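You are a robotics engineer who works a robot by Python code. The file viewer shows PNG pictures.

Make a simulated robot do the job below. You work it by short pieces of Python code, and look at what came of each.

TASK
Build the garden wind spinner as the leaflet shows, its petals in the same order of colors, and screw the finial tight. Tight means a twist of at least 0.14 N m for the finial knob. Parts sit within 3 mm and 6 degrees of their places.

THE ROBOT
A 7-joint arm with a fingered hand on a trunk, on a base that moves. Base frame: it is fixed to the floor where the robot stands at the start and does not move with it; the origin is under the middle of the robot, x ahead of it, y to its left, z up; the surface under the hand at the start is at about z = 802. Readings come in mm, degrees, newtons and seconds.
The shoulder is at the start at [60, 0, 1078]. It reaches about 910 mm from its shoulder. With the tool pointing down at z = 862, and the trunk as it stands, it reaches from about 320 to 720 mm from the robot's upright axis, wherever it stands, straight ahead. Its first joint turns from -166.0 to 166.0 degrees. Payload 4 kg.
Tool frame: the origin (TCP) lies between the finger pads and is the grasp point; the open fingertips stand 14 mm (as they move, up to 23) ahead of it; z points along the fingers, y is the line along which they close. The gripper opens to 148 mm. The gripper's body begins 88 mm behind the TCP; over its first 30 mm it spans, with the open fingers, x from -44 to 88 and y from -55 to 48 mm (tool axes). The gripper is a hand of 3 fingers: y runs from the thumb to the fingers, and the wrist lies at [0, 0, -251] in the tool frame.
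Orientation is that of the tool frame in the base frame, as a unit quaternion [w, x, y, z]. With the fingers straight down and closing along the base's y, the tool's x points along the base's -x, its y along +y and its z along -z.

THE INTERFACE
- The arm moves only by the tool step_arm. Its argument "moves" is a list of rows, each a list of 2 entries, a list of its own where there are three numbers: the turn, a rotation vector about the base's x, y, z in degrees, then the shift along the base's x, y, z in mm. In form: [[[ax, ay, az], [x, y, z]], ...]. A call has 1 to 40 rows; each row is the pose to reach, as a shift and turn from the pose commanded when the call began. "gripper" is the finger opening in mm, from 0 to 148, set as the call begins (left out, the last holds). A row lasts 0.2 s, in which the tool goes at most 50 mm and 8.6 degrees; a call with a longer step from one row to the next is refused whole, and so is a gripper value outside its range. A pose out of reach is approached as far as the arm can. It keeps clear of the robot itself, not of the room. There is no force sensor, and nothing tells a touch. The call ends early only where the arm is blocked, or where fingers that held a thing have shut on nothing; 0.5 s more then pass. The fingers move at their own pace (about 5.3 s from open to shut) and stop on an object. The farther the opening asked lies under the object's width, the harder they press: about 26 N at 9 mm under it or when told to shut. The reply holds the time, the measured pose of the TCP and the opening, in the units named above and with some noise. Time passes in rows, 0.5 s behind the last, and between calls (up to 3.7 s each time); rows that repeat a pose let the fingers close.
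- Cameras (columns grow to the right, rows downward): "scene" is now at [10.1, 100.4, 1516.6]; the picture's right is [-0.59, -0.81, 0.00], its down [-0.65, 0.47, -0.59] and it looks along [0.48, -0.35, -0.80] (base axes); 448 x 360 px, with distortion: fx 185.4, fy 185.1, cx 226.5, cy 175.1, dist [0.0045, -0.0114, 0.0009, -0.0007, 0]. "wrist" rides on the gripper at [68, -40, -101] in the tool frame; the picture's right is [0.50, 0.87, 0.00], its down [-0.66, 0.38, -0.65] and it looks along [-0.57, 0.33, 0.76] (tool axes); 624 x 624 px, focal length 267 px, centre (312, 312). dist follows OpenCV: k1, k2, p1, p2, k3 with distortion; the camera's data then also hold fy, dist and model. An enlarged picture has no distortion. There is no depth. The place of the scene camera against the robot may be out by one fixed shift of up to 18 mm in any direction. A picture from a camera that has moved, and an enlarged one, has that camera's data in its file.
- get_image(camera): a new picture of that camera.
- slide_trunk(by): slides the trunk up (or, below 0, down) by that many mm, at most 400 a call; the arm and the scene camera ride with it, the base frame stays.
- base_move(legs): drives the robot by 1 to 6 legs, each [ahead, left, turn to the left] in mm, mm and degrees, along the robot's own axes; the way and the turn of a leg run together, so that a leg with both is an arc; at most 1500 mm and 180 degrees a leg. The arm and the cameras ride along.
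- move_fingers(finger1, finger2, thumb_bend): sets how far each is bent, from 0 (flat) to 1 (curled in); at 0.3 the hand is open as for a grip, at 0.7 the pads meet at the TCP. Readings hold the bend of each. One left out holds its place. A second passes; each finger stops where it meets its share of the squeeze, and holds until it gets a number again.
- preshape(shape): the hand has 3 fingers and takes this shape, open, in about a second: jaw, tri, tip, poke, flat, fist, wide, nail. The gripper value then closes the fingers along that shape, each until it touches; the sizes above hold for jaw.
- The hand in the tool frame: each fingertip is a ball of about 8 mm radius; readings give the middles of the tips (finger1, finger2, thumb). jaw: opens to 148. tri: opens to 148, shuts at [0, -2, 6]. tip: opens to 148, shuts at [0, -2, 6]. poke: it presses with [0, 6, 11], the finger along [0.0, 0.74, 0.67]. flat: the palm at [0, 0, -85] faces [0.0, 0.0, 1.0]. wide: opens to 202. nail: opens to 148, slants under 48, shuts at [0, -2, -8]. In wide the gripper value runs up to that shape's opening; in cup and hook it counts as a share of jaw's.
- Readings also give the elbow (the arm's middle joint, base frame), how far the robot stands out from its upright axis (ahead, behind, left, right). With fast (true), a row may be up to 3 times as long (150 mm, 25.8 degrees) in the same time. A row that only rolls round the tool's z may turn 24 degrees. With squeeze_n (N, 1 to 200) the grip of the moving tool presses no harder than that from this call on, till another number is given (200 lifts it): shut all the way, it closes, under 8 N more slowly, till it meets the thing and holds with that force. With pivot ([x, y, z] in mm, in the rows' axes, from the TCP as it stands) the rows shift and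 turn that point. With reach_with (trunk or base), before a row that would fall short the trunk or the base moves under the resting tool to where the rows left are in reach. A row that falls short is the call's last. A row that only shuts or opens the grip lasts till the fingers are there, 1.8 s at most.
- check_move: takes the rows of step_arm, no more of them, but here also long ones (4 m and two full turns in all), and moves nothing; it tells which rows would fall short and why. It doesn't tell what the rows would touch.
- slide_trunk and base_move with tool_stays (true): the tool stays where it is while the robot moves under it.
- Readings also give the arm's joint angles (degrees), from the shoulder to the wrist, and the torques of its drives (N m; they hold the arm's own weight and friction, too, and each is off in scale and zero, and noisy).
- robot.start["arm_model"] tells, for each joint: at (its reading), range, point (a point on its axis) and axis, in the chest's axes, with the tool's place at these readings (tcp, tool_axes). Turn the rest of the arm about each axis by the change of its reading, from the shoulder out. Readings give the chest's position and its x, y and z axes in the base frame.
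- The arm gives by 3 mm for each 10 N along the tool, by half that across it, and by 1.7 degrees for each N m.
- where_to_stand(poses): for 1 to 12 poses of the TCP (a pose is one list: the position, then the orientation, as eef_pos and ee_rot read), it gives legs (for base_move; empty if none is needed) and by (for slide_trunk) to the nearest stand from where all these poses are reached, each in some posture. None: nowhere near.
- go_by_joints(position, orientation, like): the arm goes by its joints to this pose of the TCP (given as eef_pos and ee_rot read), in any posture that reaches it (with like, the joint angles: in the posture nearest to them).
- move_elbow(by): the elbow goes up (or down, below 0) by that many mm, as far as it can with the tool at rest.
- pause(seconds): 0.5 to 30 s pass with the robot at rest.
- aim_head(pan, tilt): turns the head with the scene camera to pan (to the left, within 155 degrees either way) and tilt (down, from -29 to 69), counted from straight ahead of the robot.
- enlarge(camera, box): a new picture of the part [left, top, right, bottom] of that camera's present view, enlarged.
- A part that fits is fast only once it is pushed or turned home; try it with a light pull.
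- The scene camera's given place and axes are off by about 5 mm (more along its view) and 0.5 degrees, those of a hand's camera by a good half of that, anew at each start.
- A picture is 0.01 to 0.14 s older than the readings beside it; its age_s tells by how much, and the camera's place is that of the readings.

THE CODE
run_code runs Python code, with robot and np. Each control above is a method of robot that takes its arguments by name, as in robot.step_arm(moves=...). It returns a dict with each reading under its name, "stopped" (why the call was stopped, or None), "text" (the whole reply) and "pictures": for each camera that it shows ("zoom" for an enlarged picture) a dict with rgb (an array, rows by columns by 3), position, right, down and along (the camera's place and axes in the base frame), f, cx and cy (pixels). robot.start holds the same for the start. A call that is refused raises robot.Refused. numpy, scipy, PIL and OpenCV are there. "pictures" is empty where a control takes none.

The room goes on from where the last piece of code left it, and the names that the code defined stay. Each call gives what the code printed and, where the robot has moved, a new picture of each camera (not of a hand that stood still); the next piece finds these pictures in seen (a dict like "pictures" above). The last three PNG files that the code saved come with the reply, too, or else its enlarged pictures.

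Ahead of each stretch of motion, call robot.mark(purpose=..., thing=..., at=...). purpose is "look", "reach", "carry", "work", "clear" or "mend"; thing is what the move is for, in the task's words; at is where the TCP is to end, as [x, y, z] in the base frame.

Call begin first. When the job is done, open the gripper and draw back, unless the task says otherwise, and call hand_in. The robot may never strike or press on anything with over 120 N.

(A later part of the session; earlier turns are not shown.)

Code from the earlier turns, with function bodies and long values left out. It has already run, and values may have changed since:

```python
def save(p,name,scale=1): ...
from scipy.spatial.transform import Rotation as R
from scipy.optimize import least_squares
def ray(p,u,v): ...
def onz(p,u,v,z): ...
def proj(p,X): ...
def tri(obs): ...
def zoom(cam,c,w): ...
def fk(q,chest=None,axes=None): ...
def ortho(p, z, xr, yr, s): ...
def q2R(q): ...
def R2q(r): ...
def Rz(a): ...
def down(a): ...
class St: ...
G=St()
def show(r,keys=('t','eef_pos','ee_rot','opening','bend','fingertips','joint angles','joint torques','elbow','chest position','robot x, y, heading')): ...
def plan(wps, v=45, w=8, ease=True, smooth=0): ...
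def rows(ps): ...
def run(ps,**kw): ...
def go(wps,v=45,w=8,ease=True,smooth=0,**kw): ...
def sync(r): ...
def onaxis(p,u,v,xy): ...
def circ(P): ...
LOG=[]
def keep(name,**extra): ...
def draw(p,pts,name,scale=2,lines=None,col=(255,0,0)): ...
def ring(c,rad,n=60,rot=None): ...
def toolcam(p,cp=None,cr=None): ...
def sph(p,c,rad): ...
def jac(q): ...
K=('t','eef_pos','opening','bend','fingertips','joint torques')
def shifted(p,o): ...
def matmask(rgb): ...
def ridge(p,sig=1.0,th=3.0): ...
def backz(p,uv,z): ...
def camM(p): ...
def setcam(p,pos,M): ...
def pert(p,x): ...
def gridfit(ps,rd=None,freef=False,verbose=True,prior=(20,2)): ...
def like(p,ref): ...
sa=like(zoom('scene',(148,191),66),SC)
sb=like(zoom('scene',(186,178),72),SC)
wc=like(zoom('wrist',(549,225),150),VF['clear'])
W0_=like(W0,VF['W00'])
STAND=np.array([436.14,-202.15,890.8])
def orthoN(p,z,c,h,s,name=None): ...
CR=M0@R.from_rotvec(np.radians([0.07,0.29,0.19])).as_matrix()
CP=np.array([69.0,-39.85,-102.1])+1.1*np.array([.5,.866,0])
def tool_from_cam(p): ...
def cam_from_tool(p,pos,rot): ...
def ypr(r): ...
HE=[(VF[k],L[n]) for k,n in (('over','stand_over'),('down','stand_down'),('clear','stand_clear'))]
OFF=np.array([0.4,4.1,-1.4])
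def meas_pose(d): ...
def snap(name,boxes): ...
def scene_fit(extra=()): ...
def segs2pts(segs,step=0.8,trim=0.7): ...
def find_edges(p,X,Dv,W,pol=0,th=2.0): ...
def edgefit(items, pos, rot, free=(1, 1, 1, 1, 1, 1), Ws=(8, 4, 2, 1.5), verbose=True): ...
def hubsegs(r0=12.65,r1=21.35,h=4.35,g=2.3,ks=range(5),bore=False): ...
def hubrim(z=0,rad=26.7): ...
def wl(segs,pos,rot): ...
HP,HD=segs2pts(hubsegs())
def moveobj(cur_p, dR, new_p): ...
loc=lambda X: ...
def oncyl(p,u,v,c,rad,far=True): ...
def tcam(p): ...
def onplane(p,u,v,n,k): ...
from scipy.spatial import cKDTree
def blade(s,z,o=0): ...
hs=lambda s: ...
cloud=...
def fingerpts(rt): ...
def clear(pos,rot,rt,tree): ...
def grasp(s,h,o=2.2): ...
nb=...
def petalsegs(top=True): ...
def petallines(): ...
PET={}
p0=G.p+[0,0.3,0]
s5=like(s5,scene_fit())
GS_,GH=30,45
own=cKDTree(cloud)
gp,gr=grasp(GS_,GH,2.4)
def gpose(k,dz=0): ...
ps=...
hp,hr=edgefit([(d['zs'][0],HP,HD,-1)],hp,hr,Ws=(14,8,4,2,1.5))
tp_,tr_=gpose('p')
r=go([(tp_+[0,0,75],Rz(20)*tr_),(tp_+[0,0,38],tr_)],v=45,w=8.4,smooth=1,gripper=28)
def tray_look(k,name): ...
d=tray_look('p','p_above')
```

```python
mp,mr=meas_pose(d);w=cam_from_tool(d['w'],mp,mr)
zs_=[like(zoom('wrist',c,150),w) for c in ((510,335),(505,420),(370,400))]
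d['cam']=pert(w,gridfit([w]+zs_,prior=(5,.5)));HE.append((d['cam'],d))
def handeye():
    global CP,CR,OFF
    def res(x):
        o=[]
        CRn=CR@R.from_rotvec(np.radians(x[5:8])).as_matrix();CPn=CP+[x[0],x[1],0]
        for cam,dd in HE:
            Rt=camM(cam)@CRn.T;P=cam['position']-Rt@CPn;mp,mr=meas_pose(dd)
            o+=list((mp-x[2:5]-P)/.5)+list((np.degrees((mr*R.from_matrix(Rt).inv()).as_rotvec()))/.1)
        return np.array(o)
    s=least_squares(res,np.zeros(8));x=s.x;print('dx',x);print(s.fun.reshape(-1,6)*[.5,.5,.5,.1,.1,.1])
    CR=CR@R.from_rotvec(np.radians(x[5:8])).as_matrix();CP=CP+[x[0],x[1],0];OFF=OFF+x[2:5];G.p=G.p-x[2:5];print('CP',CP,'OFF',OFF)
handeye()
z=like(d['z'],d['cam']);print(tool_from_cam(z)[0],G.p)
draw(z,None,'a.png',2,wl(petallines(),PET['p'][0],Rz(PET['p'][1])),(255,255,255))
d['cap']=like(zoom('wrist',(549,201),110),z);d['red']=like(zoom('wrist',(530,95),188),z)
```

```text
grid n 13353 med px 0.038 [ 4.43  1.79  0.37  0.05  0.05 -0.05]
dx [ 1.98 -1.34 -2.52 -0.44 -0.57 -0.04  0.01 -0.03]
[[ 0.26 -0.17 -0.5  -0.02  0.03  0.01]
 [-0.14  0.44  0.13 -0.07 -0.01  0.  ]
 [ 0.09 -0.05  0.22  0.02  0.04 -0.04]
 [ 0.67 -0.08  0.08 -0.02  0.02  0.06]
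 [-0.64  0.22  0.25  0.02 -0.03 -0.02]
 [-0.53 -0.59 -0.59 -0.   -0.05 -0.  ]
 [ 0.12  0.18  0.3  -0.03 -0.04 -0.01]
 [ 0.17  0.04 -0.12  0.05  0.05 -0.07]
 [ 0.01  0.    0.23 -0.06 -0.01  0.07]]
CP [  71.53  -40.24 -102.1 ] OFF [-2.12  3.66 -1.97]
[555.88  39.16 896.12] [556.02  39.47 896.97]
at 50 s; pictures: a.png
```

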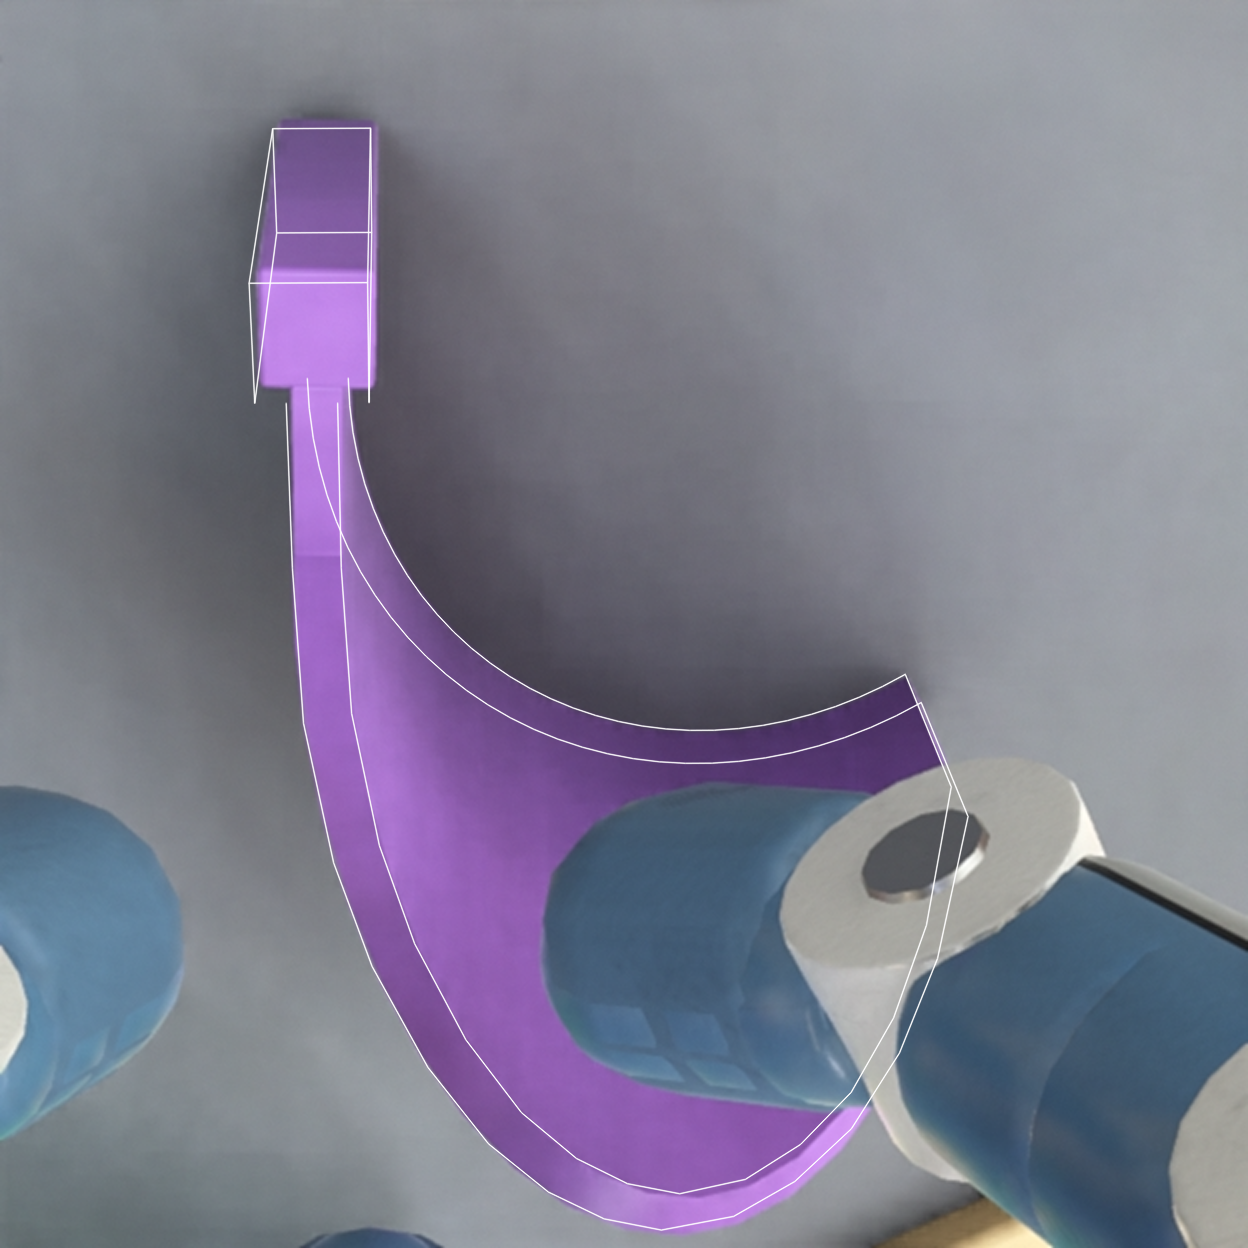

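```python
SH=dict(a=4.,H=40.,nk=16.,t=1.8,Ra=36.,end=124.,zt=807.0)
PS=np.array([0,6,12,20,28,36,44,52,60,68,76,84,92,100,108,116,124.]);PH=np.interp(PS,[0,12,23,32,42,51,59,66,73,82,90,98,106,114,124],[40,49,57,62.5,67.6,71.3,73.1,73.6,73,70,65.5,59.5,51,40,22])
def blade(s,z,o=0,S=None):
    S=S or SH;s=np.radians(s);return np.stack(np.broadcast_arrays(S['nk']+(S['Ra']+o)*np.sin(s),S['Ra']-(S['Ra']+o)*np.cos(s),z),-1)
def pmodel(S=None,ph=None):
    S=S or SH;ph=PH if ph is None else ph;ph=np.r_[S['H'],ph[1:]];a,H,nk,t=S['a'],S['H'],S['nk'],S['t'];P=[];D=[];tag=[]
    def seg(A,B,n,tg):
        A=np.array(A,float);B=np.array(B,float)
        for f in np.linspace(.1,.9,n):P.append(A+f*(B-A));D.append((B-A)/np.linalg.norm(B-A));tag.append(tg)
    for zz in (H,0):
        seg([-a,-a,zz],[-a,a,zz],14,'root')
        for sg in (-1,1):
            seg([-a,sg*a,zz],[a,sg*a,zz],8,'root');seg([a,sg*t,zz],[nk,sg*t,zz],10,'neck');seg([a,sg*(t+.3),zz],[a,sg*(a-.3),zz],3,'root')
    seg([nk,-t+.4,H],[nk,t-.4,H],4,'neck')
    for sg in (-1,1):
        seg([-a,sg*a,0],[-a,sg*a,H],16,'root');seg([a,sg*a,0],[a,sg*a,H],10,'root');seg(blade(S['end'],0,sg*t,S),blade(S['end'],20,sg*t,S),8,'end')
        for s in np.arange(1,120,2.):
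            for hf,tg in ((lambda s:np.interp(s,PS,ph),'top'),(lambda s:0,'bot')):
                A=blade(s,hf(s),sg*t,S);B=blade(s+.2,hf(s+.2),sg*t,S);P.append(A);D.append((B-A)/np.linalg.norm(B-A));tag.append(tg)
    return np.array(P),np.array(D),np.array(tag)
def inside(Q,m=0.12):
    u,v,z=Q[...,0],Q[...,1],Q[...,2];S=SH
    s=np.degrees(np.arctan2(u-S['nk'],S['Ra']-v));rr=np.hypot(u-S['nk'],S['Ra']-v)
    return (z>m)&(((np.abs(u)<S['a']-m)&(np.abs(v)<S['a']-m)&(z<S['H']-m))|((u>0)&(u<=S['nk'])&(np.abs(v)<S['t']-m)&(z<S['H']-m))|((s>=0)&(s<S['end']-.3)&(np.abs(rr-S['Ra'])<S['t']-m)&(z<np.interp(s,PS,PH)-2*m)))
def fingerocc(p,X,hand,margin=1.5):
    C,Rr,_=fingerpts(hand[2]);C=hand[1].apply(C)+hand[0]-p['position'];V=X-p['position'];l=np.linalg.norm(V,axis=1);V=V/l[:,None]
    s=np.clip(V@C.T,0,l[:,None]);dd=np.linalg.norm(V[:,None]*s[...,None]-C[None],axis=2);return (dd<Rr+margin).any(1)
def petalocc(p,X,pos,rot,m=0.12,s0=0.3):
    Pl=rot.inv().apply(X-pos);V=rot.inv().apply(p['position']-pos)-Pl;V/=np.linalg.norm(V,axis=1)[:,None]
    return inside(Pl[:,None]+np.r_[np.arange(s0,6,.3),np.arange(6,130,.8)][None,:,None]*V[:,None],m).any(1)
def pvis(p,pos,rot,hand=None,others=()):
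    P,D,tag=pmodel();X=rot.apply(P)+pos;ok=~petalocc(p,X,pos,rot)
    if hand is not None: ok&=~fingerocc(p,X,hand)
    for a,b in others: ok&=~petalocc(p,X,a,b,-1)
    return ok
def pfit(views,pos,rot,free=(1,1,1,1,1,1),Ws=(6,3,2,1.5),others=(),zmin=-1e9):
    P,D,tag=pmodel()
    for i,W in enumerate(Ws):
        it=[]
        for p,hand in views:
            ok=pvis(p,pos,rot,hand,others)&((rot.apply(P)+pos)[:,2]>np.where(np.isin(tag,['root','neck']),zmin,-1e9));it.append((p,P[ok],D[ok],0))
        pos,rot=edgefit(it,pos,rot,free,(W,),verbose=i==len(Ws)-1)
    return pos,rot
handp=tool_from_cam(z)+(22,)
VS=dict(p=[(z,handp),(sb,None),(W0_,None)],r=[(d['red'],None),(sb,None),(W0_,None)],g=[(wc,None),(sb,None),(W0_,None)],b=[(sa,None),(W0_,None)],y=[(sa,None),(W0_,None)])
keys=list(SH)
for W in (8,5,3,2,1.5):
    P,D,tag=pmodel();ob=[]
    for j,k in enumerate(VS):
        pos=np.r_[PET[k][0][:2],SH['zt']];rot=Rz(PET[k][1])
        for p,hand in VS[k]:
            ok=pvis(p,pos,rot,hand);e_,n_,ok2=find_edges(p,rot.apply(P)+pos,rot.apply(D),W if p['position'][2]<1150 else min(W,2));ok&=ok2;ob.append((j,p,ok,e_[ok],n_[ok]))
    x0=np.r_[[SH[k] for k in keys],PH,np.concatenate([np.r_[PET[k][0][:2],PET[k][1]] for k in VS])]
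    def res(x):
        S=dict(zip(keys,x));P=pmodel(S,x[7:7+len(PS)])[0];po=x[7+len(PS):].reshape(-1,3)
        return np.r_[np.concatenate([((proj(p,Rz(po[j,2]).apply(P[ok])+[po[j,0],po[j,1],S['zt']])-e_)*n_).sum(1) for j,p,ok,e_,n_ in ob]),(x-x0)*.05]
    s=least_squares(res,x0,loss='cauchy',f_scale=max(W/5,.4),max_nfev=25);x=s.x
    SH=dict(zip(keys,x));PH=x[7:7+len(PS)].copy();PH[0]=SH['H'];po=x[7+len(PS):].reshape(-1,3)
    for j,k in enumerate(VS):PET[k]=(np.r_[po[j,:2],SH['zt']],po[j,2])
    print(W,np.median(np.abs(s.fun)).round(2),x[:7])
print(PH,PET)
def pdraw(p,pos,rot,name,hand=None,scale=2,extra=()):
    P,D,tag=pmodel();ok=pvis(p,pos,rot,hand);draw(p,None,name,scale,[rot.apply([a-.15*b,a+.15*b])+pos for a,b in zip(P[ok],D[ok])]+list(extra),(255,255,0))
pdraw(z,PET['p'][0],Rz(PET['p'][1]),'a.png',handp);pdraw(d['red'],PET['r'][0],Rz(PET['r'][1]),'b.png')
```

```text
8 0.3 [  3.93  39.15  16.03   1.83  35.97 124.89 808.03]
5 0.27 [  3.93  39.12  16.02   1.84  35.95 124.95 808.08]
3 0.26 [  3.92  39.15  16.02   1.84  35.95 124.93 808.08]
2 0.25 [  3.91  39.18  16.02   1.83  35.96 124.88 808.07]
1.5 0.24 [  3.91  39.18  16.02   1.83  35.96 124.9  808.08]
[39.18 43.63 47.91 53.52 58.8  63.62 67.68 70.9  72.91 73.57 72.69 69.97 65.27 58.63 49.63 38.56 24.48] {'y': (array([701.92, 198.8 , 808.08]), np.float64(21.605324483921184)), 'b': (array([663.98, 108.25, 808.08]), np.float64(21.13090603440998)), 'r': (array([646.23,  -6.96, 808.08]), np.float64(-18.691470664518295)), 'g': (array([458.11,  53.55, 808.08]), np.float64(-115.75575017727537)), 'p': (array([581.25,  62.18, 808.08]), np.float64(-144.91503917071955))}
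at 50 s; pictures: a.png, b.png
```

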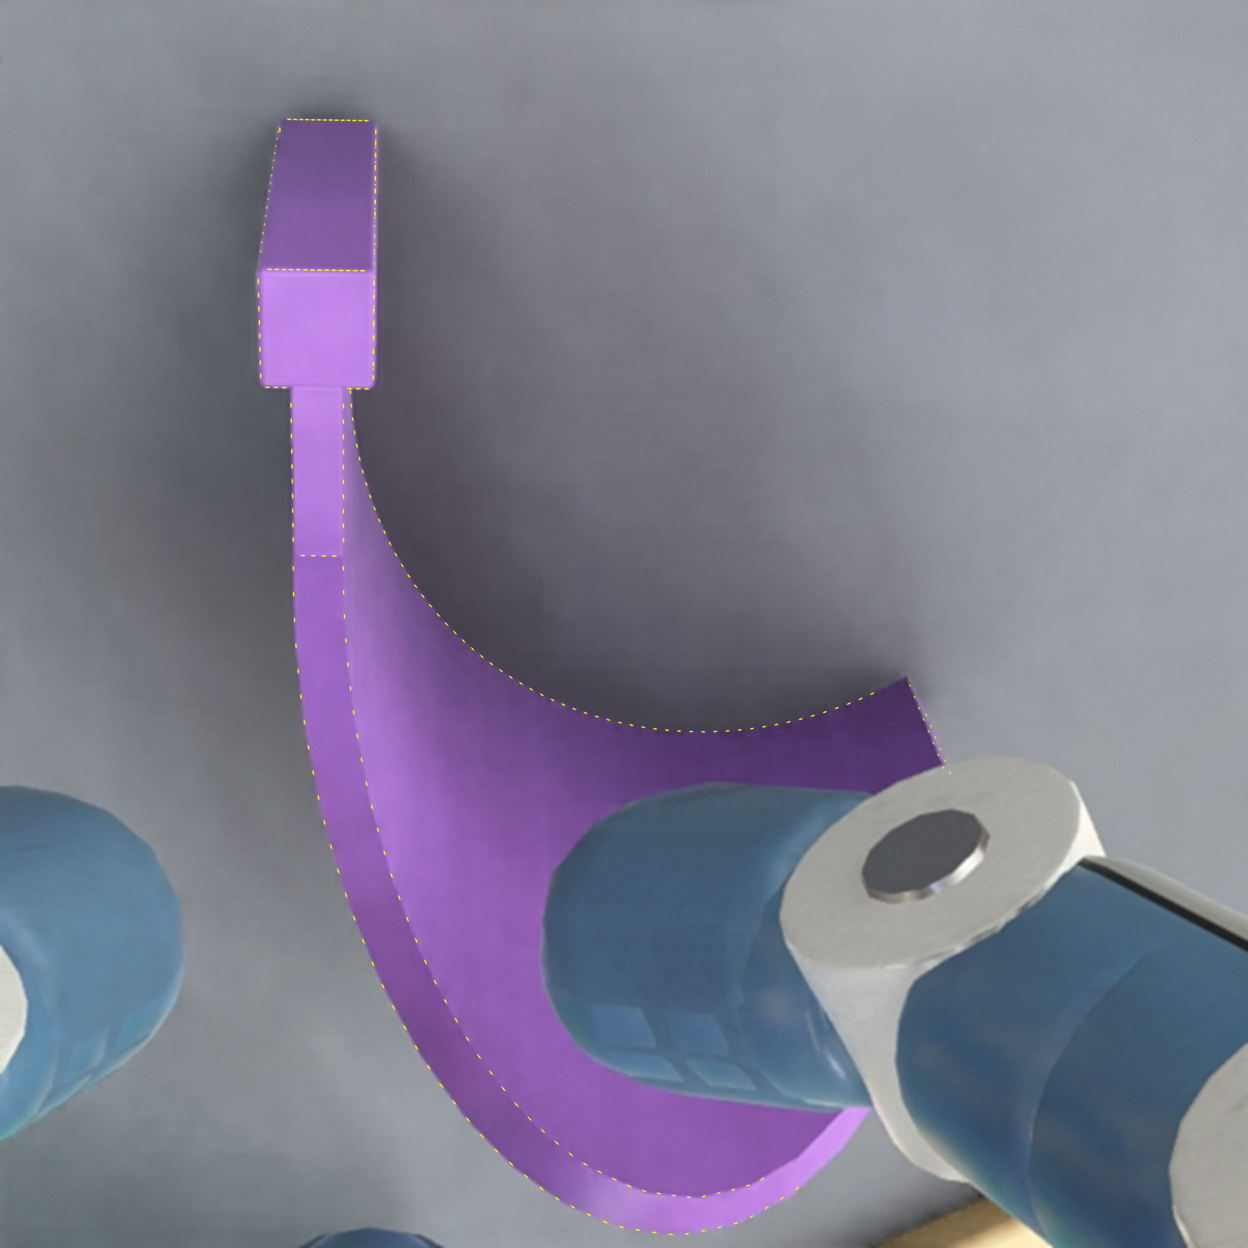

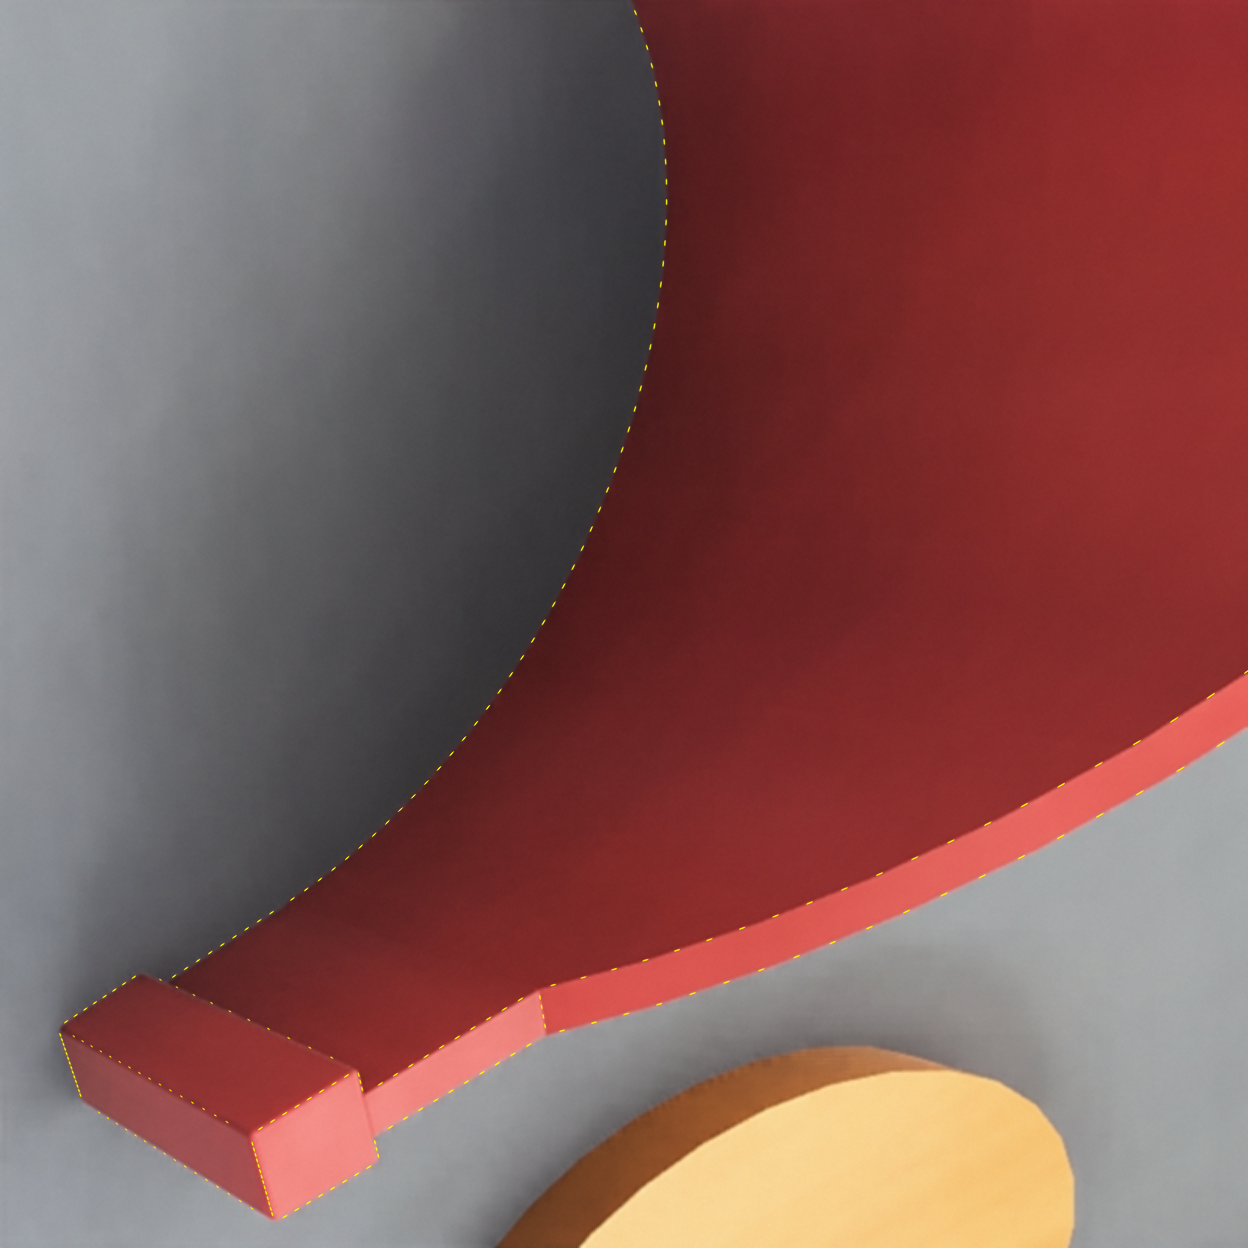

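```python
tp_,tr_=gpose('p')
r=go([(tp_+[0,0,24],tr_),(tp_,tr_)],v=16,gripper=20);show(r,K)
d=tray_look('p','p_around');mp,mr=meas_pose(d)
a,b=pfit([(d['z'],(mp,mr,18))],PET['p'][0],Rz(PET['p'][1]),Ws=(12,6,3,2,1.5));print('tool in petal',b.inv().apply(mp-a),'want',gp)
r=run([(G.p,G.r)]*4,gripper=0,squeeze_n=12);show(r,K)
d=tray_look('p','p_grip');mp,mr=meas_pose(d)
a,b=pfit([(d['z'],(mp,mr,11))],a,b,Ws=(20,12,6,3,2,1.5));print('tool in petal',b.inv().apply(mp-a),'want',gp)
pdraw(d['z'],a,b,'a.png',(mp,mr,11))
```

```text
stopped: None
t=51.6; eef_pos=[551.7, 43.3, 856.6]; opening=18.7; bend=[0.69, 0.7, 0.65]; fingertips=[[11.2, 5.6, 3.2], [-9.3, 6.0, 2.9], [-0.3, -14.3, 4.2]]; joint torques=[-0.66, 15.3, 6.45, -2.63, -0.03, -0.18, 0.07]
meas [555.1   38.86 858.66] [-174.86   -0.11    0.2 ] cmd [554.03  39.7  859.08] [-174.92    0.      0.  ]
edges 238 / 244 med 0.3 pos [581.32  63.24 808.67] yaw,tx,ty [-142.42   -0.19    0.03]
tool in petal [35.76  3.44 49.9 ] want [35.2   2.74 51.  ]
stopped: None
t=53.3; eef_pos=[551.6, 43.3, 856.9]; opening=3.9; bend=[0.69, 0.71, 0.69]; fingertips=[[9.3, 6.0, 5.4], [-7.0, 3.3, 4.6], [-0.6, -6.6, 4.7]]; joint torques=[-0.74, 15.0, 6.62, -2.83, -0.06, -0.06, 0.05]
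meas [555.07  38.87 858.95] [-174.87   -0.11    0.13] cmd [554.03  39.7  859.08] [-174.92    0.      0.  ]
edges 82 / 240 med 0.46 pos [580.71  63.59 811.76] yaw,tx,ty [-142.93   -0.38    1.95]
tool in petal [36.81  3.55 46.12] want [35.2   2.74 51.  ]
at 53 s; pictures: scene, wrist, a.png
```

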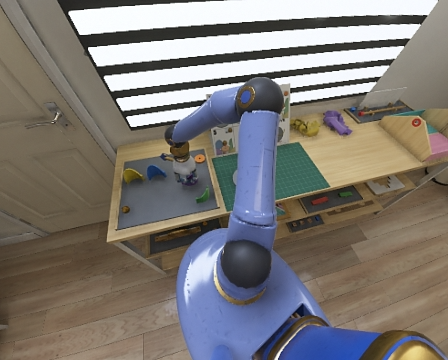

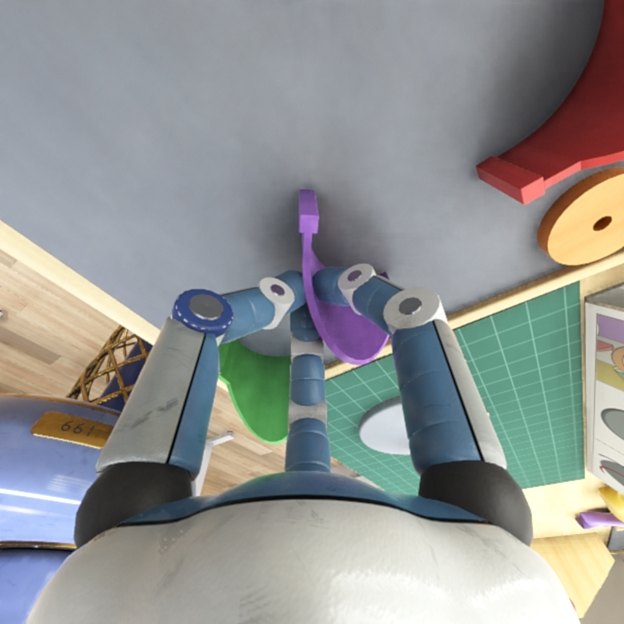

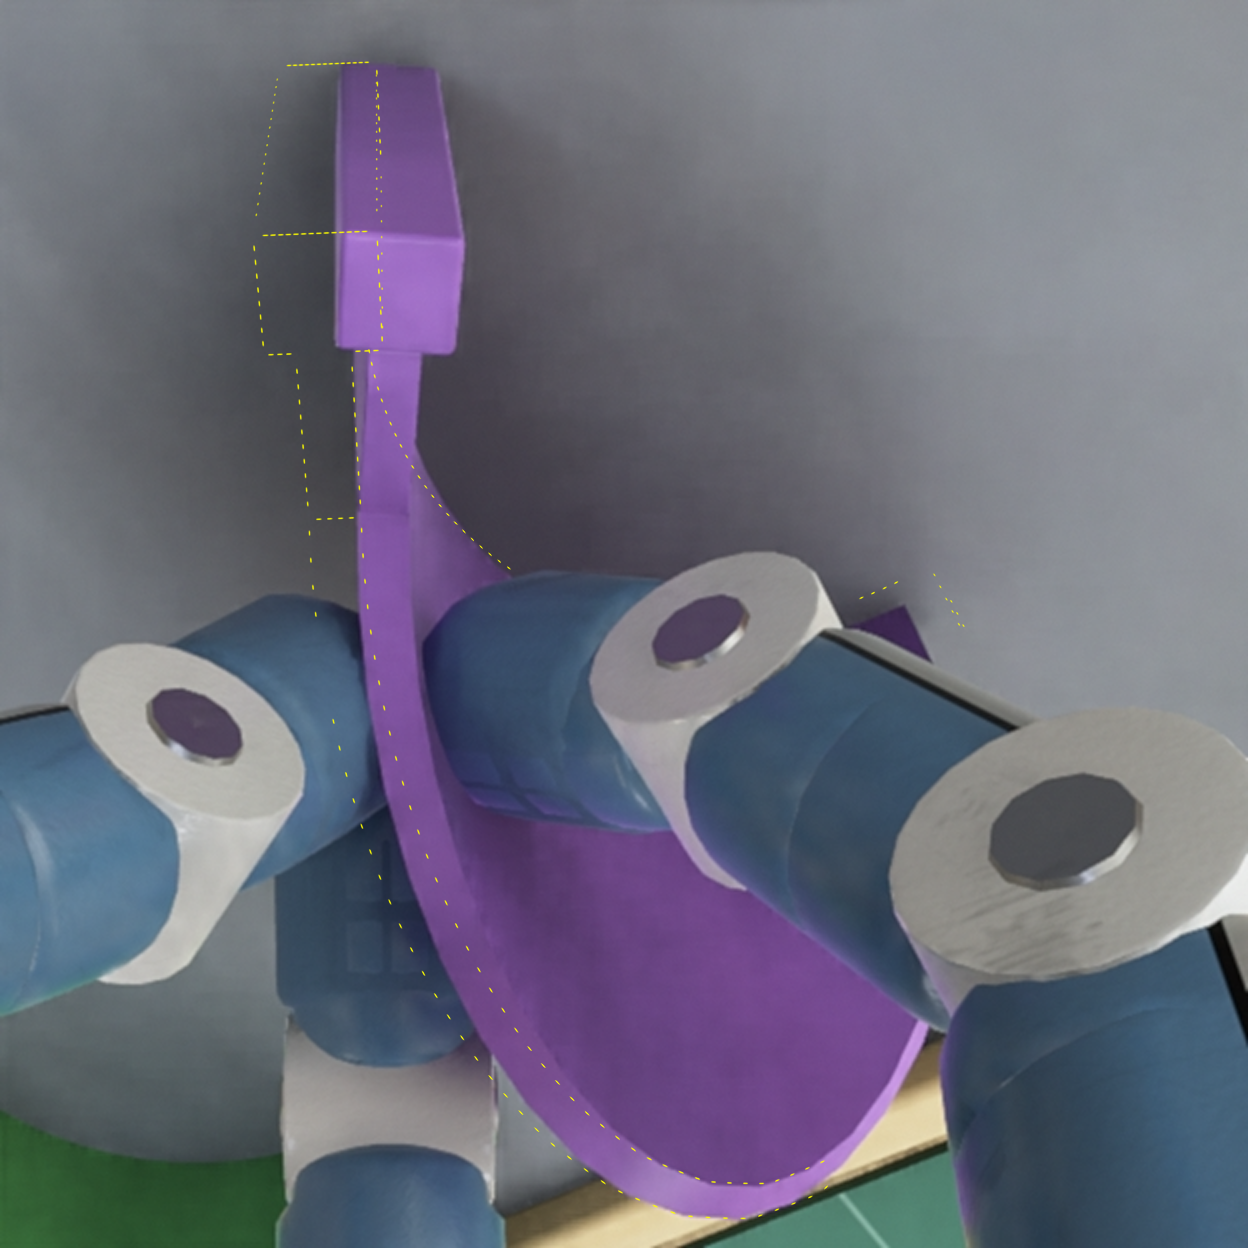

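```python
import io,contextlib
def pscore(p,pos,rot,ok):
    P,D,tag=pmodel();X=rot.apply(P[ok])+pos;e_,n_,o2=find_edges(p,X,rot.apply(D[ok]),1.5);return int((o2&(np.abs(((proj(p,X)-e_)*n_).sum(1))<.8)).sum())
def pfit_multi(p,hand,pos,rot,n=40,sd=(1.2,3,3.5),piv=None,seed=0):
    P,D,tag=pmodel();ok=pvis(p,pos,rot,hand);it=[(p,P[ok],D[ok],0)];best=None;rng=np.random.default_rng(seed)
    piv=blade(GS_,GH) if piv is None else piv
    for i in range(n):
        dR=R.from_rotvec(np.radians(rng.normal(0,1,3)*[sd[1],sd[1],sd[2]]*(i>0)));r1=dR*rot;p1=pos+rot.apply(piv)-r1.apply(piv)+rng.normal(0,sd[0],3)*(i>0)
        try:a,b=edgefit(it,p1,r1,Ws=(16,10,6,3,2),verbose=False)
        except Exception: continue
        s=pscore(p,a,b,ok)
        if best is None or s>best[0]:best=(s,a,b)
        if s>.8*ok.sum():break
    print('tries',i+1,'score',best[0],'/',ok.sum());return pfit([(p,hand)],best[1],best[2],Ws=(3,2,1.5))
a,b=pfit_multi(d['z'],(mp,mr,10),PET['p'][0],Rz(PET['p'][1]));print('tool in petal',b.inv().apply(mp-a))
pdraw(d['z'],a,b,'a.png',(mp,mr,10));save(LOG[-2]['z'],'b.png')
INH=(mr.inv().apply(a-mp),mr.inv()*b)
```

```text
tries 40 score 187 / 245
edges 218 / 227 med 0.32 pos [582.72  59.49 809.4 ] yaw,tx,ty [-149.17    0.6     2.18]
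tool in petal [35.64  2.15 48.67]
at 53 s; pictures: a.png, b.png
```

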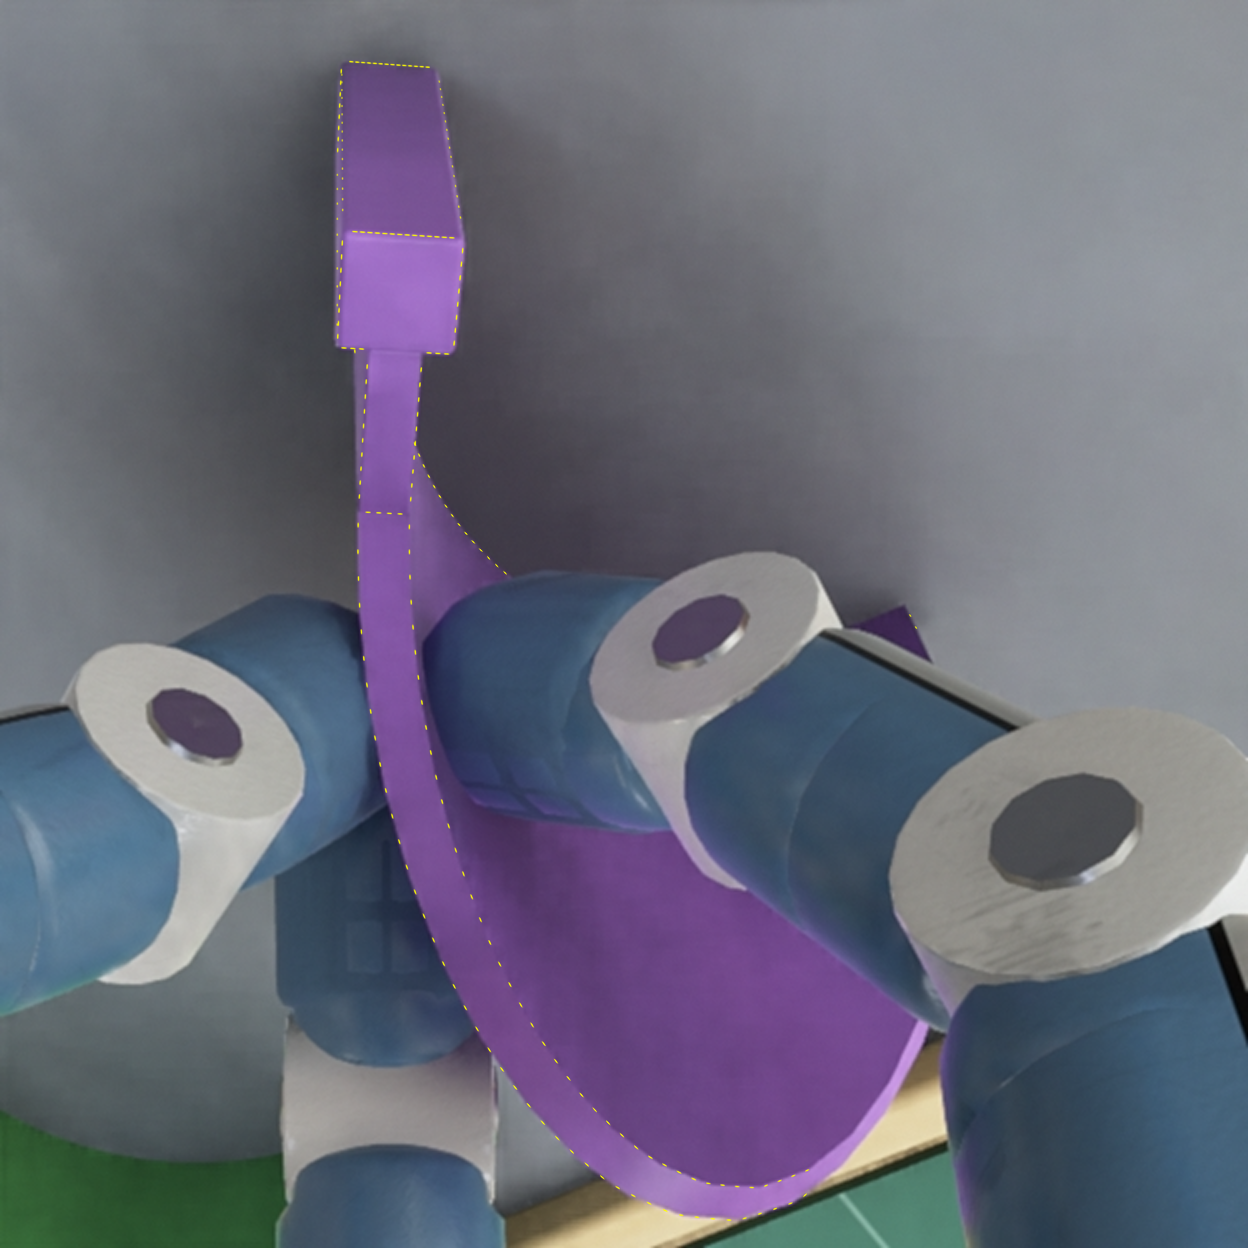

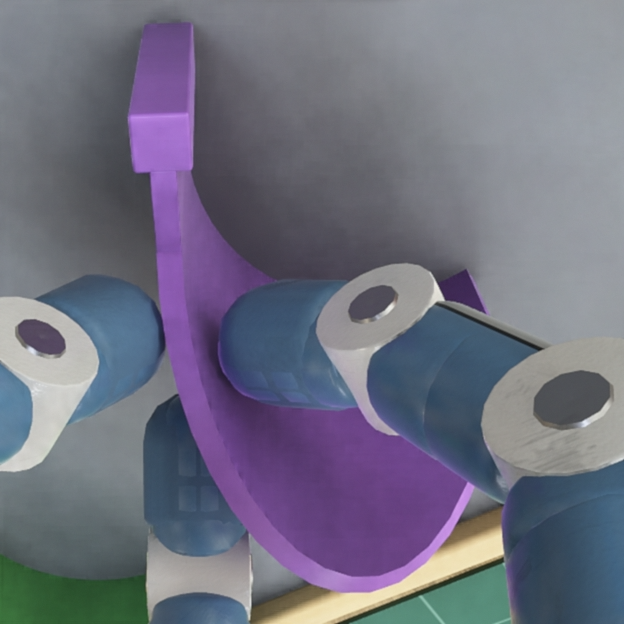

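```python
HUB=[hp.copy(),hr]
SLOT=dict(g=0,b=1,p=2,r=3,y=4)
def slotpose(k,dz):
    rr=HUB[1]*Rz(72*SLOT[k]);return HUB[0]+rr.apply([17,0,dz]),rr
def toolfor(pp,pr): 
    tr=pr*INH[1].inv();return pp-tr.apply(INH[0]),tr
def inhand(name):
    global INH
    d=keep(name);z=tcam(zoom('wrist',(335,275),196));d['z']=z;hand=(np.zeros(3),R.identity(),10)
    a,b=pfit_multi(z,hand,*INH,n=12,sd=(.6,1.5,1.5));print('slip',a-INH[0],np.degrees((b*INH[1].inv()).as_rotvec()));INH=(a,b);return d
HUB[1]=Rz(hr.as_euler('zxy',degrees=True)[0])
fin_=toolfor(*slotpose('p',-40));robot.mark(purpose='carry',thing='purple petal',at=(fin_[0]+OFF).round().tolist())
r=go([(G.p+[0,0,50],G.r)],v=20);show(r,K)
d=inhand('p_lift');pdraw(d['z'],*INH,'a.png',(np.zeros(3),R.identity(),10),1.5)
```

```text
stopped: None
t=54.6; eef_pos=[550.2, 44.2, 905.6]; opening=3.9; bend=[0.69, 0.71, 0.69]; fingertips=[[9.6, 4.7, 4.3], [-5.7, 2.3, 5.1], [-0.6, -6.6, 4.7]]; joint torques=[-0.91, 13.29, 6.08, -3.57, -0.06, 0.03, 0.04]
tries 1 score 185 / 227
edges 222 / 231 med 0.25 pos [ 29.18 -19.43  49.13] yaw,tx,ty [ 26.61  -1.91 177.86]
slip [-0.32 -1.29 -0.32] [ 1.05 -0.14 -0.86]
at 55 s; pictures: scene, wrist, a.png
```

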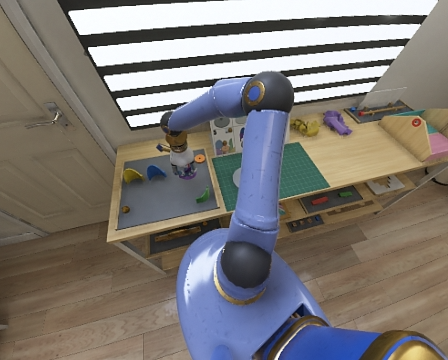

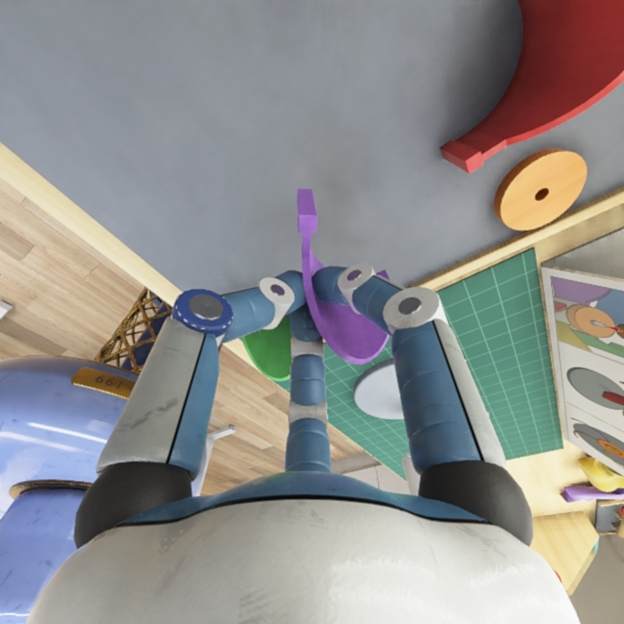

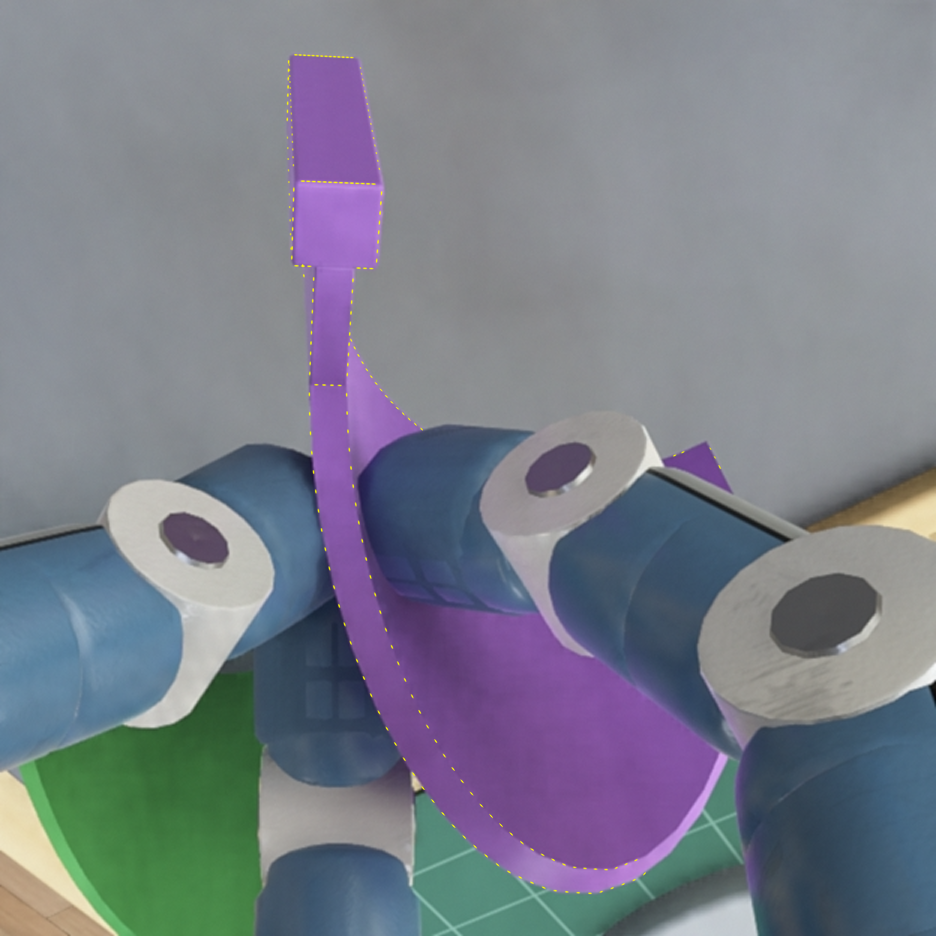

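```python
PLACED={}
def hubvis(p,hand,petals,filled):
    X=HUB[1].apply(HP)+HUB[0];ok=~fingerocc(p,X,hand)
    for a,b in petals: ok&=~petalocc(p,X,a,b,-.9,0.0)
    V=p['position']-X;V/=V[:,2:3]
    for h in np.arange(0,25,1.): ok&=np.linalg.norm((X+h*V)[:,:2]-STAND[:2],axis=1)>5
    n=len(HP)//5
    for k in filled: ok[SLOT[k]*n:(SLOT[k]+1)*n]=False
    return ok
def measure(k,name,fithub=True,inserted=False):
    global INH
    d=snap(name,[((335,275),196),((308,190),104)]);Tp,Tr=d['T'];hand=(Tp,Tr,10)
    a,b=Tr.apply(INH[0])+Tp,Tr*INH[1]
    if not inserted: a,b=pfit_multi(d['zs'][0],hand,a,b,n=8,sd=(.5,1.2,1.2))
    else: a,b=pfit([(d['zs'][0],hand)],a,b,Ws=(10,6,3,2),zmin=HUB[0][2]+1)
    a,b=pfit([(z,hand) for z in d['zs']],a,b,Ws=(3,2,1.5),zmin=HUB[0][2]+1 if inserted else -1e9)
    new=(Tr.inv().apply(a-Tp),Tr.inv()*b);print('slip',new[0]-INH[0],np.degrees((new[1]*INH[1].inv()).as_rotvec()));INH=new
    z=d['zs'][1]
    if fithub:
        for Ws in ((14,8,4),(3,2,1.5)):
            ok=hubvis(z,hand,[(a,b)]+[slotpose(j,-39.8) for j in PLACED],list(PLACED)+([k] if inserted else []))
            HUB[0],HUB[1]=edgefit([(z,HP[ok],HD[ok],-1)],HUB[0],HUB[1],free=(1,1,0,0,0,1) if fithub is True else fithub,Ws=Ws,verbose=Ws[0]==3)
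    sp,sr=slotpose(k,0);print('>> root in slot frame',sr.inv().apply(a-sp),'rot',np.degrees((sr.inv()*b).as_rotvec()))
    d['petal']=(a,b);pdraw(z,a,b,'a.png',hand,2,wl(hubsegs(),*HUB));return d
tp_,tr_=toolfor(*slotpose('p',4))
r=go([(G.p+[-5,-15,55],Rz(-8)*G.r),(tp_+[0,0,35],tr_),(tp_+[0,0,10],tr_)],v=42,smooth=.8) if False else None
ps=plan([(G.p+[-5,-15,55],Rz(-8)*G.r),(tp_+[0,0,38],tr_),(tp_+[0,0,12],tr_)],v=42,smooth=.7)+[(tp_+[0,0,4],tr_),(tp_,tr_)]
r=run(ps);show(r)
d=measure('p','p_hover',fithub=(1,1,1,1,1,1))
```

```text
stopped: None
t=57.7; eef_pos=[386.9, -171.6, 987.6]; ee_rot=[0.023, 0.868, -0.496, 0.007]; opening=3.4; bend=[0.69, 0.71, 0.7]; fingertips=[[9.0, 4.9, 5.9], [-6.1, 4.0, 4.8], [-0.6, -6.6, 4.7]]; joint angles=[-83.0, -14.1, -120.6, 119.8, -18.3, 53.2, 122.3]; joint torques=[-0.66, 7.28, 2.61, -3.75, -0.2, -0.19, 0.1]; elbow=[148.0, -11.4, 1399.7]; chest position=[68.8, 87.9, 1077.1]; robot x, y, heading=[70.6, 88.7, 0.2]
grid n 4707 med px 0.061 [ 1.38 -0.23 -0.02 -0.01  0.06 -0.04]
tool [ 390.04 -176.48  989.26] [120.45  -2.68   0.71] cmd [ 390.54 -175.42  989.  ] [120.44  -2.81   0.56]
tries 2 score 195 / 231
edges 227 / 237 med 0.25 pos [ 421.96 -192.52  940.38] yaw,tx,ty [149.72   0.62  -0.33]
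edges 319 / 474 med 0.28 pos [ 421.94 -192.5   940.39] yaw,tx,ty [149.73   0.64  -0.3 ]
slip [-0.86 -1.63  0.04] [ 0.76 -0.1  -2.68]
edges 90 / 188 med 0.25 pos [ 436.16 -202.57  936.15] yaw,tx,ty [ 2.46  2.7  -2.42]
>> root in slot frame [ 0.37 -0.82  4.35] rot [ 2.86 -0.71  3.21]
at 58 s; pictures: scene, wrist, a.png
```

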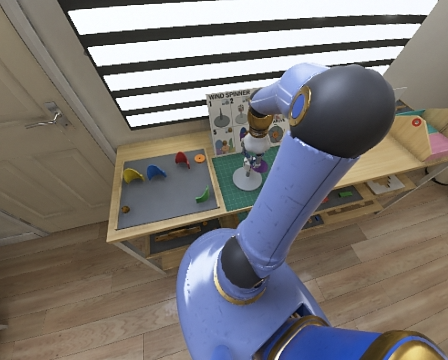

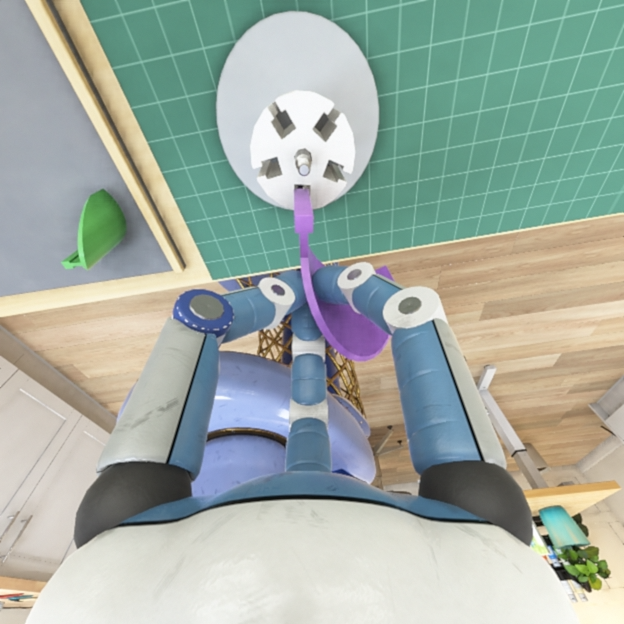

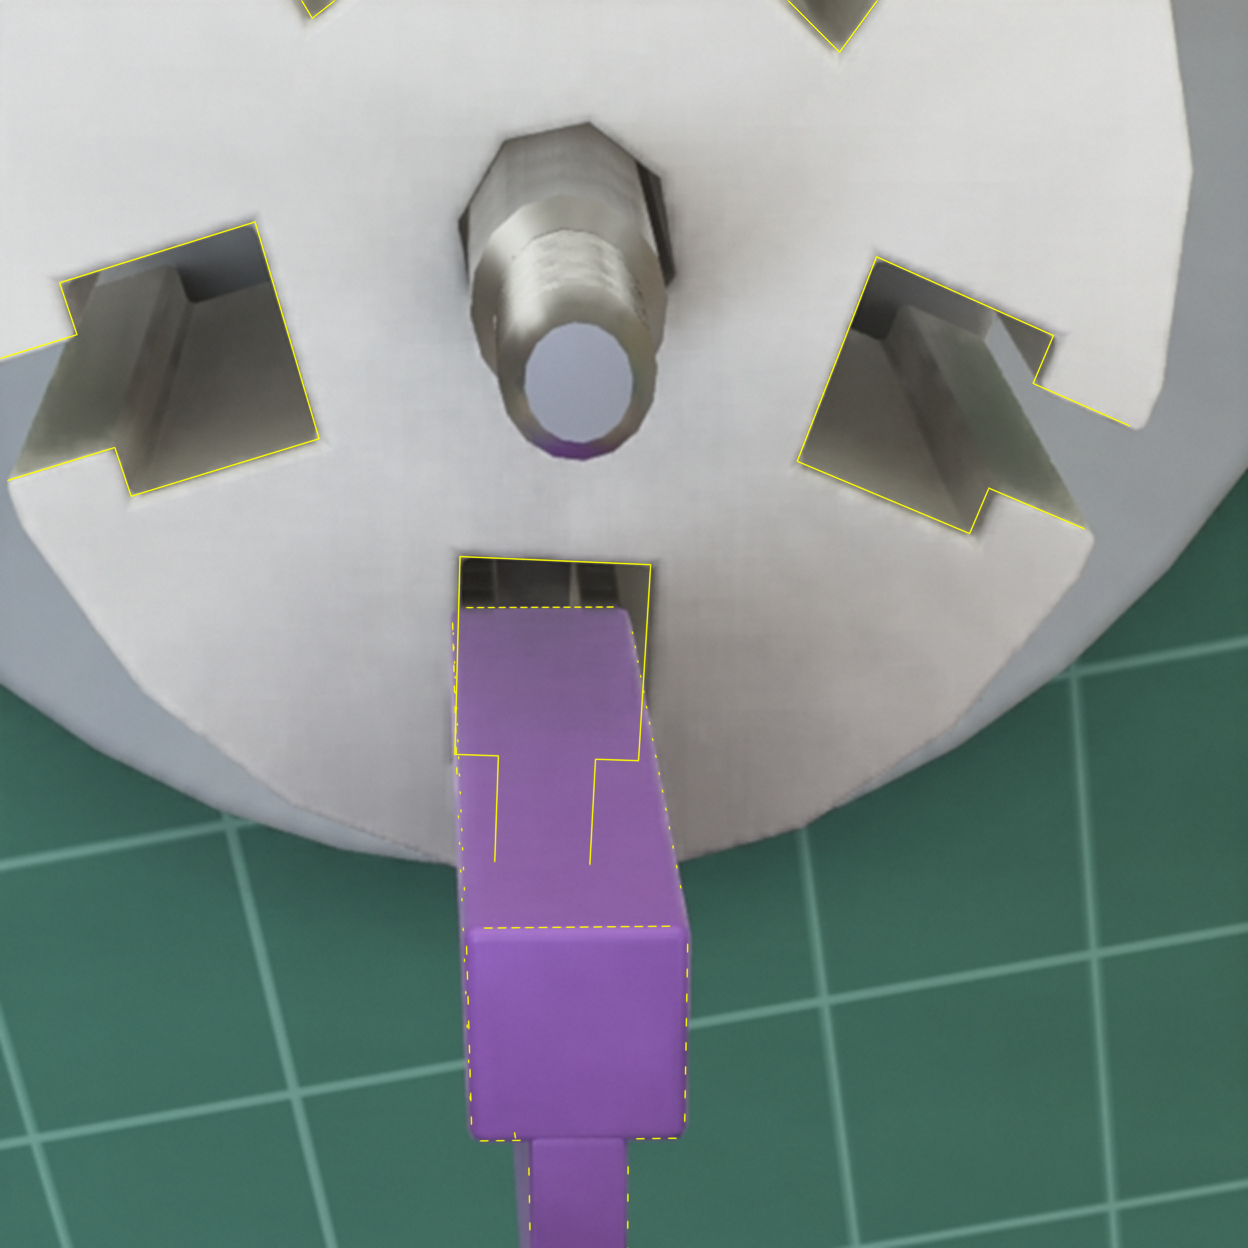

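```python
zh_=like(zoom('wrist',(304,155),140),d['cam']);hand=d['T']+(10,)
HUB[1]=Rz(2.8);ok=hubvis(zh_,hand,[d['petal']],[])
edgefit([(zh_,HP[ok],HD[ok],-1)],*HUB)
HUB[0],HUB[1]=edgefit([(zh_,HP[ok],HD[ok],-1)],*HUB,free=(1,1,1,0,0,1))
import inspect
def measure(k,name,fithub=True,inserted=False):
    global INH
    d=snap(name,[((335,275),196),((305,165),156)]);Tp,Tr=d['T'];hand=(Tp,Tr,10)
    a,b=Tr.apply(INH[0])+Tp,Tr*INH[1]
    if not inserted: a,b=pfit_multi(d['zs'][0],hand,a,b,n=8,sd=(.5,1.2,1.2))
    else: a,b=pfit([(d['zs'][0],hand)],a,b,Ws=(12,8,5,3,2),zmin=HUB[0][2]+1)
    a,b=pfit([(z,hand) for z in d['zs']],a,b,Ws=(3,2,1.5),zmin=HUB[0][2]+1 if inserted else -1e9)
    new=(Tr.inv().apply(a-Tp),Tr.inv()*b);print('slip',new[0]-INH[0],np.degrees((new[1]*INH[1].inv()).as_rotvec()));INH=new
    z=d['zs'][1]
    if fithub:
        for Ws in ((14,8,4),(3,2,1.5)):
            ok=hubvis(z,hand,[(a,b)]+[slotpose(j,-39.8) for j in PLACED],list(PLACED)+([k] if inserted else []))
            HUB[0],HUB[1]=edgefit([(z,HP[ok],HD[ok],-1)],HUB[0],HUB[1],free=(1,1,0,0,0,1),Ws=Ws,verbose=Ws[0]==3)
    sp,sr=slotpose(k,0);print('>> root in slot frame',sr.inv().apply(a-sp),'rot',np.degrees((sr.inv()*b).as_rotvec()))
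    d['petal']=(a,b);pdraw(z,a,b,'a.png',hand,1.6,wl(hubsegs(),*HUB));return d
def aim(k,d,dz):
    a,b=d['petal'];sp,sr=slotpose(k,dz);return moveobj(a,sr*b.inv(),sp)
r=go([aim('p',d,1.2)],v=2,w=1.5,ease=False);show(r,K)
d=measure('p','p_hover2')
```

```text
edges 185 / 188 med 0.57 pos [ 436.02 -202.37  935.5 ] yaw,tx,ty [ 3.26 -0.98 -1.35]
edges 183 / 188 med 0.61 pos [ 436.07 -202.41  935.41] yaw,tx,ty [3.16 0.   0.  ]
stopped: None
t=58.8; eef_pos=[388.8, -170.6, 983.8]; opening=3.1; bend=[0.69, 0.71, 0.7]; fingertips=[[9.0, 4.9, 5.9], [-6.1, 4.0, 4.8], [-0.6, -6.6, 4.7]]; joint torques=[-0.93, 7.33, 2.91, -4.26, -0.17, -0.14, 0.11]
grid n 4711 med px 0.057 [ 0.62 -0.09  0.31 -0.07  0.03 -0.04]
tool [ 391.4  -175.86  985.29] [117.76  -3.5    0.84] cmd [ 391.47 -174.19  985.19] [117.86  -3.41   1.02]
tries 3 score 191 / 237
edges 219 / 239 med 0.27 pos [ 423.1  -194.31  937.25] yaw,tx,ty [146.86  -0.3   -0.98]
edges 323 / 478 med 0.3 pos [ 423.1  -194.33  937.26] yaw,tx,ty [146.83  -0.31  -0.98]
slip [ 0.53 -0.38 -0.56] [0.53 0.37 0.27]
edges 171 / 176 med 0.51 pos [ 435.99 -202.37  935.41] yaw,tx,ty [3.27 0.   0.  ]
>> root in slot frame [-1.81  0.21  1.85] rot [-0.27  1.   -0.44]
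at 59 s; pictures: scene, wrist, a.png
```

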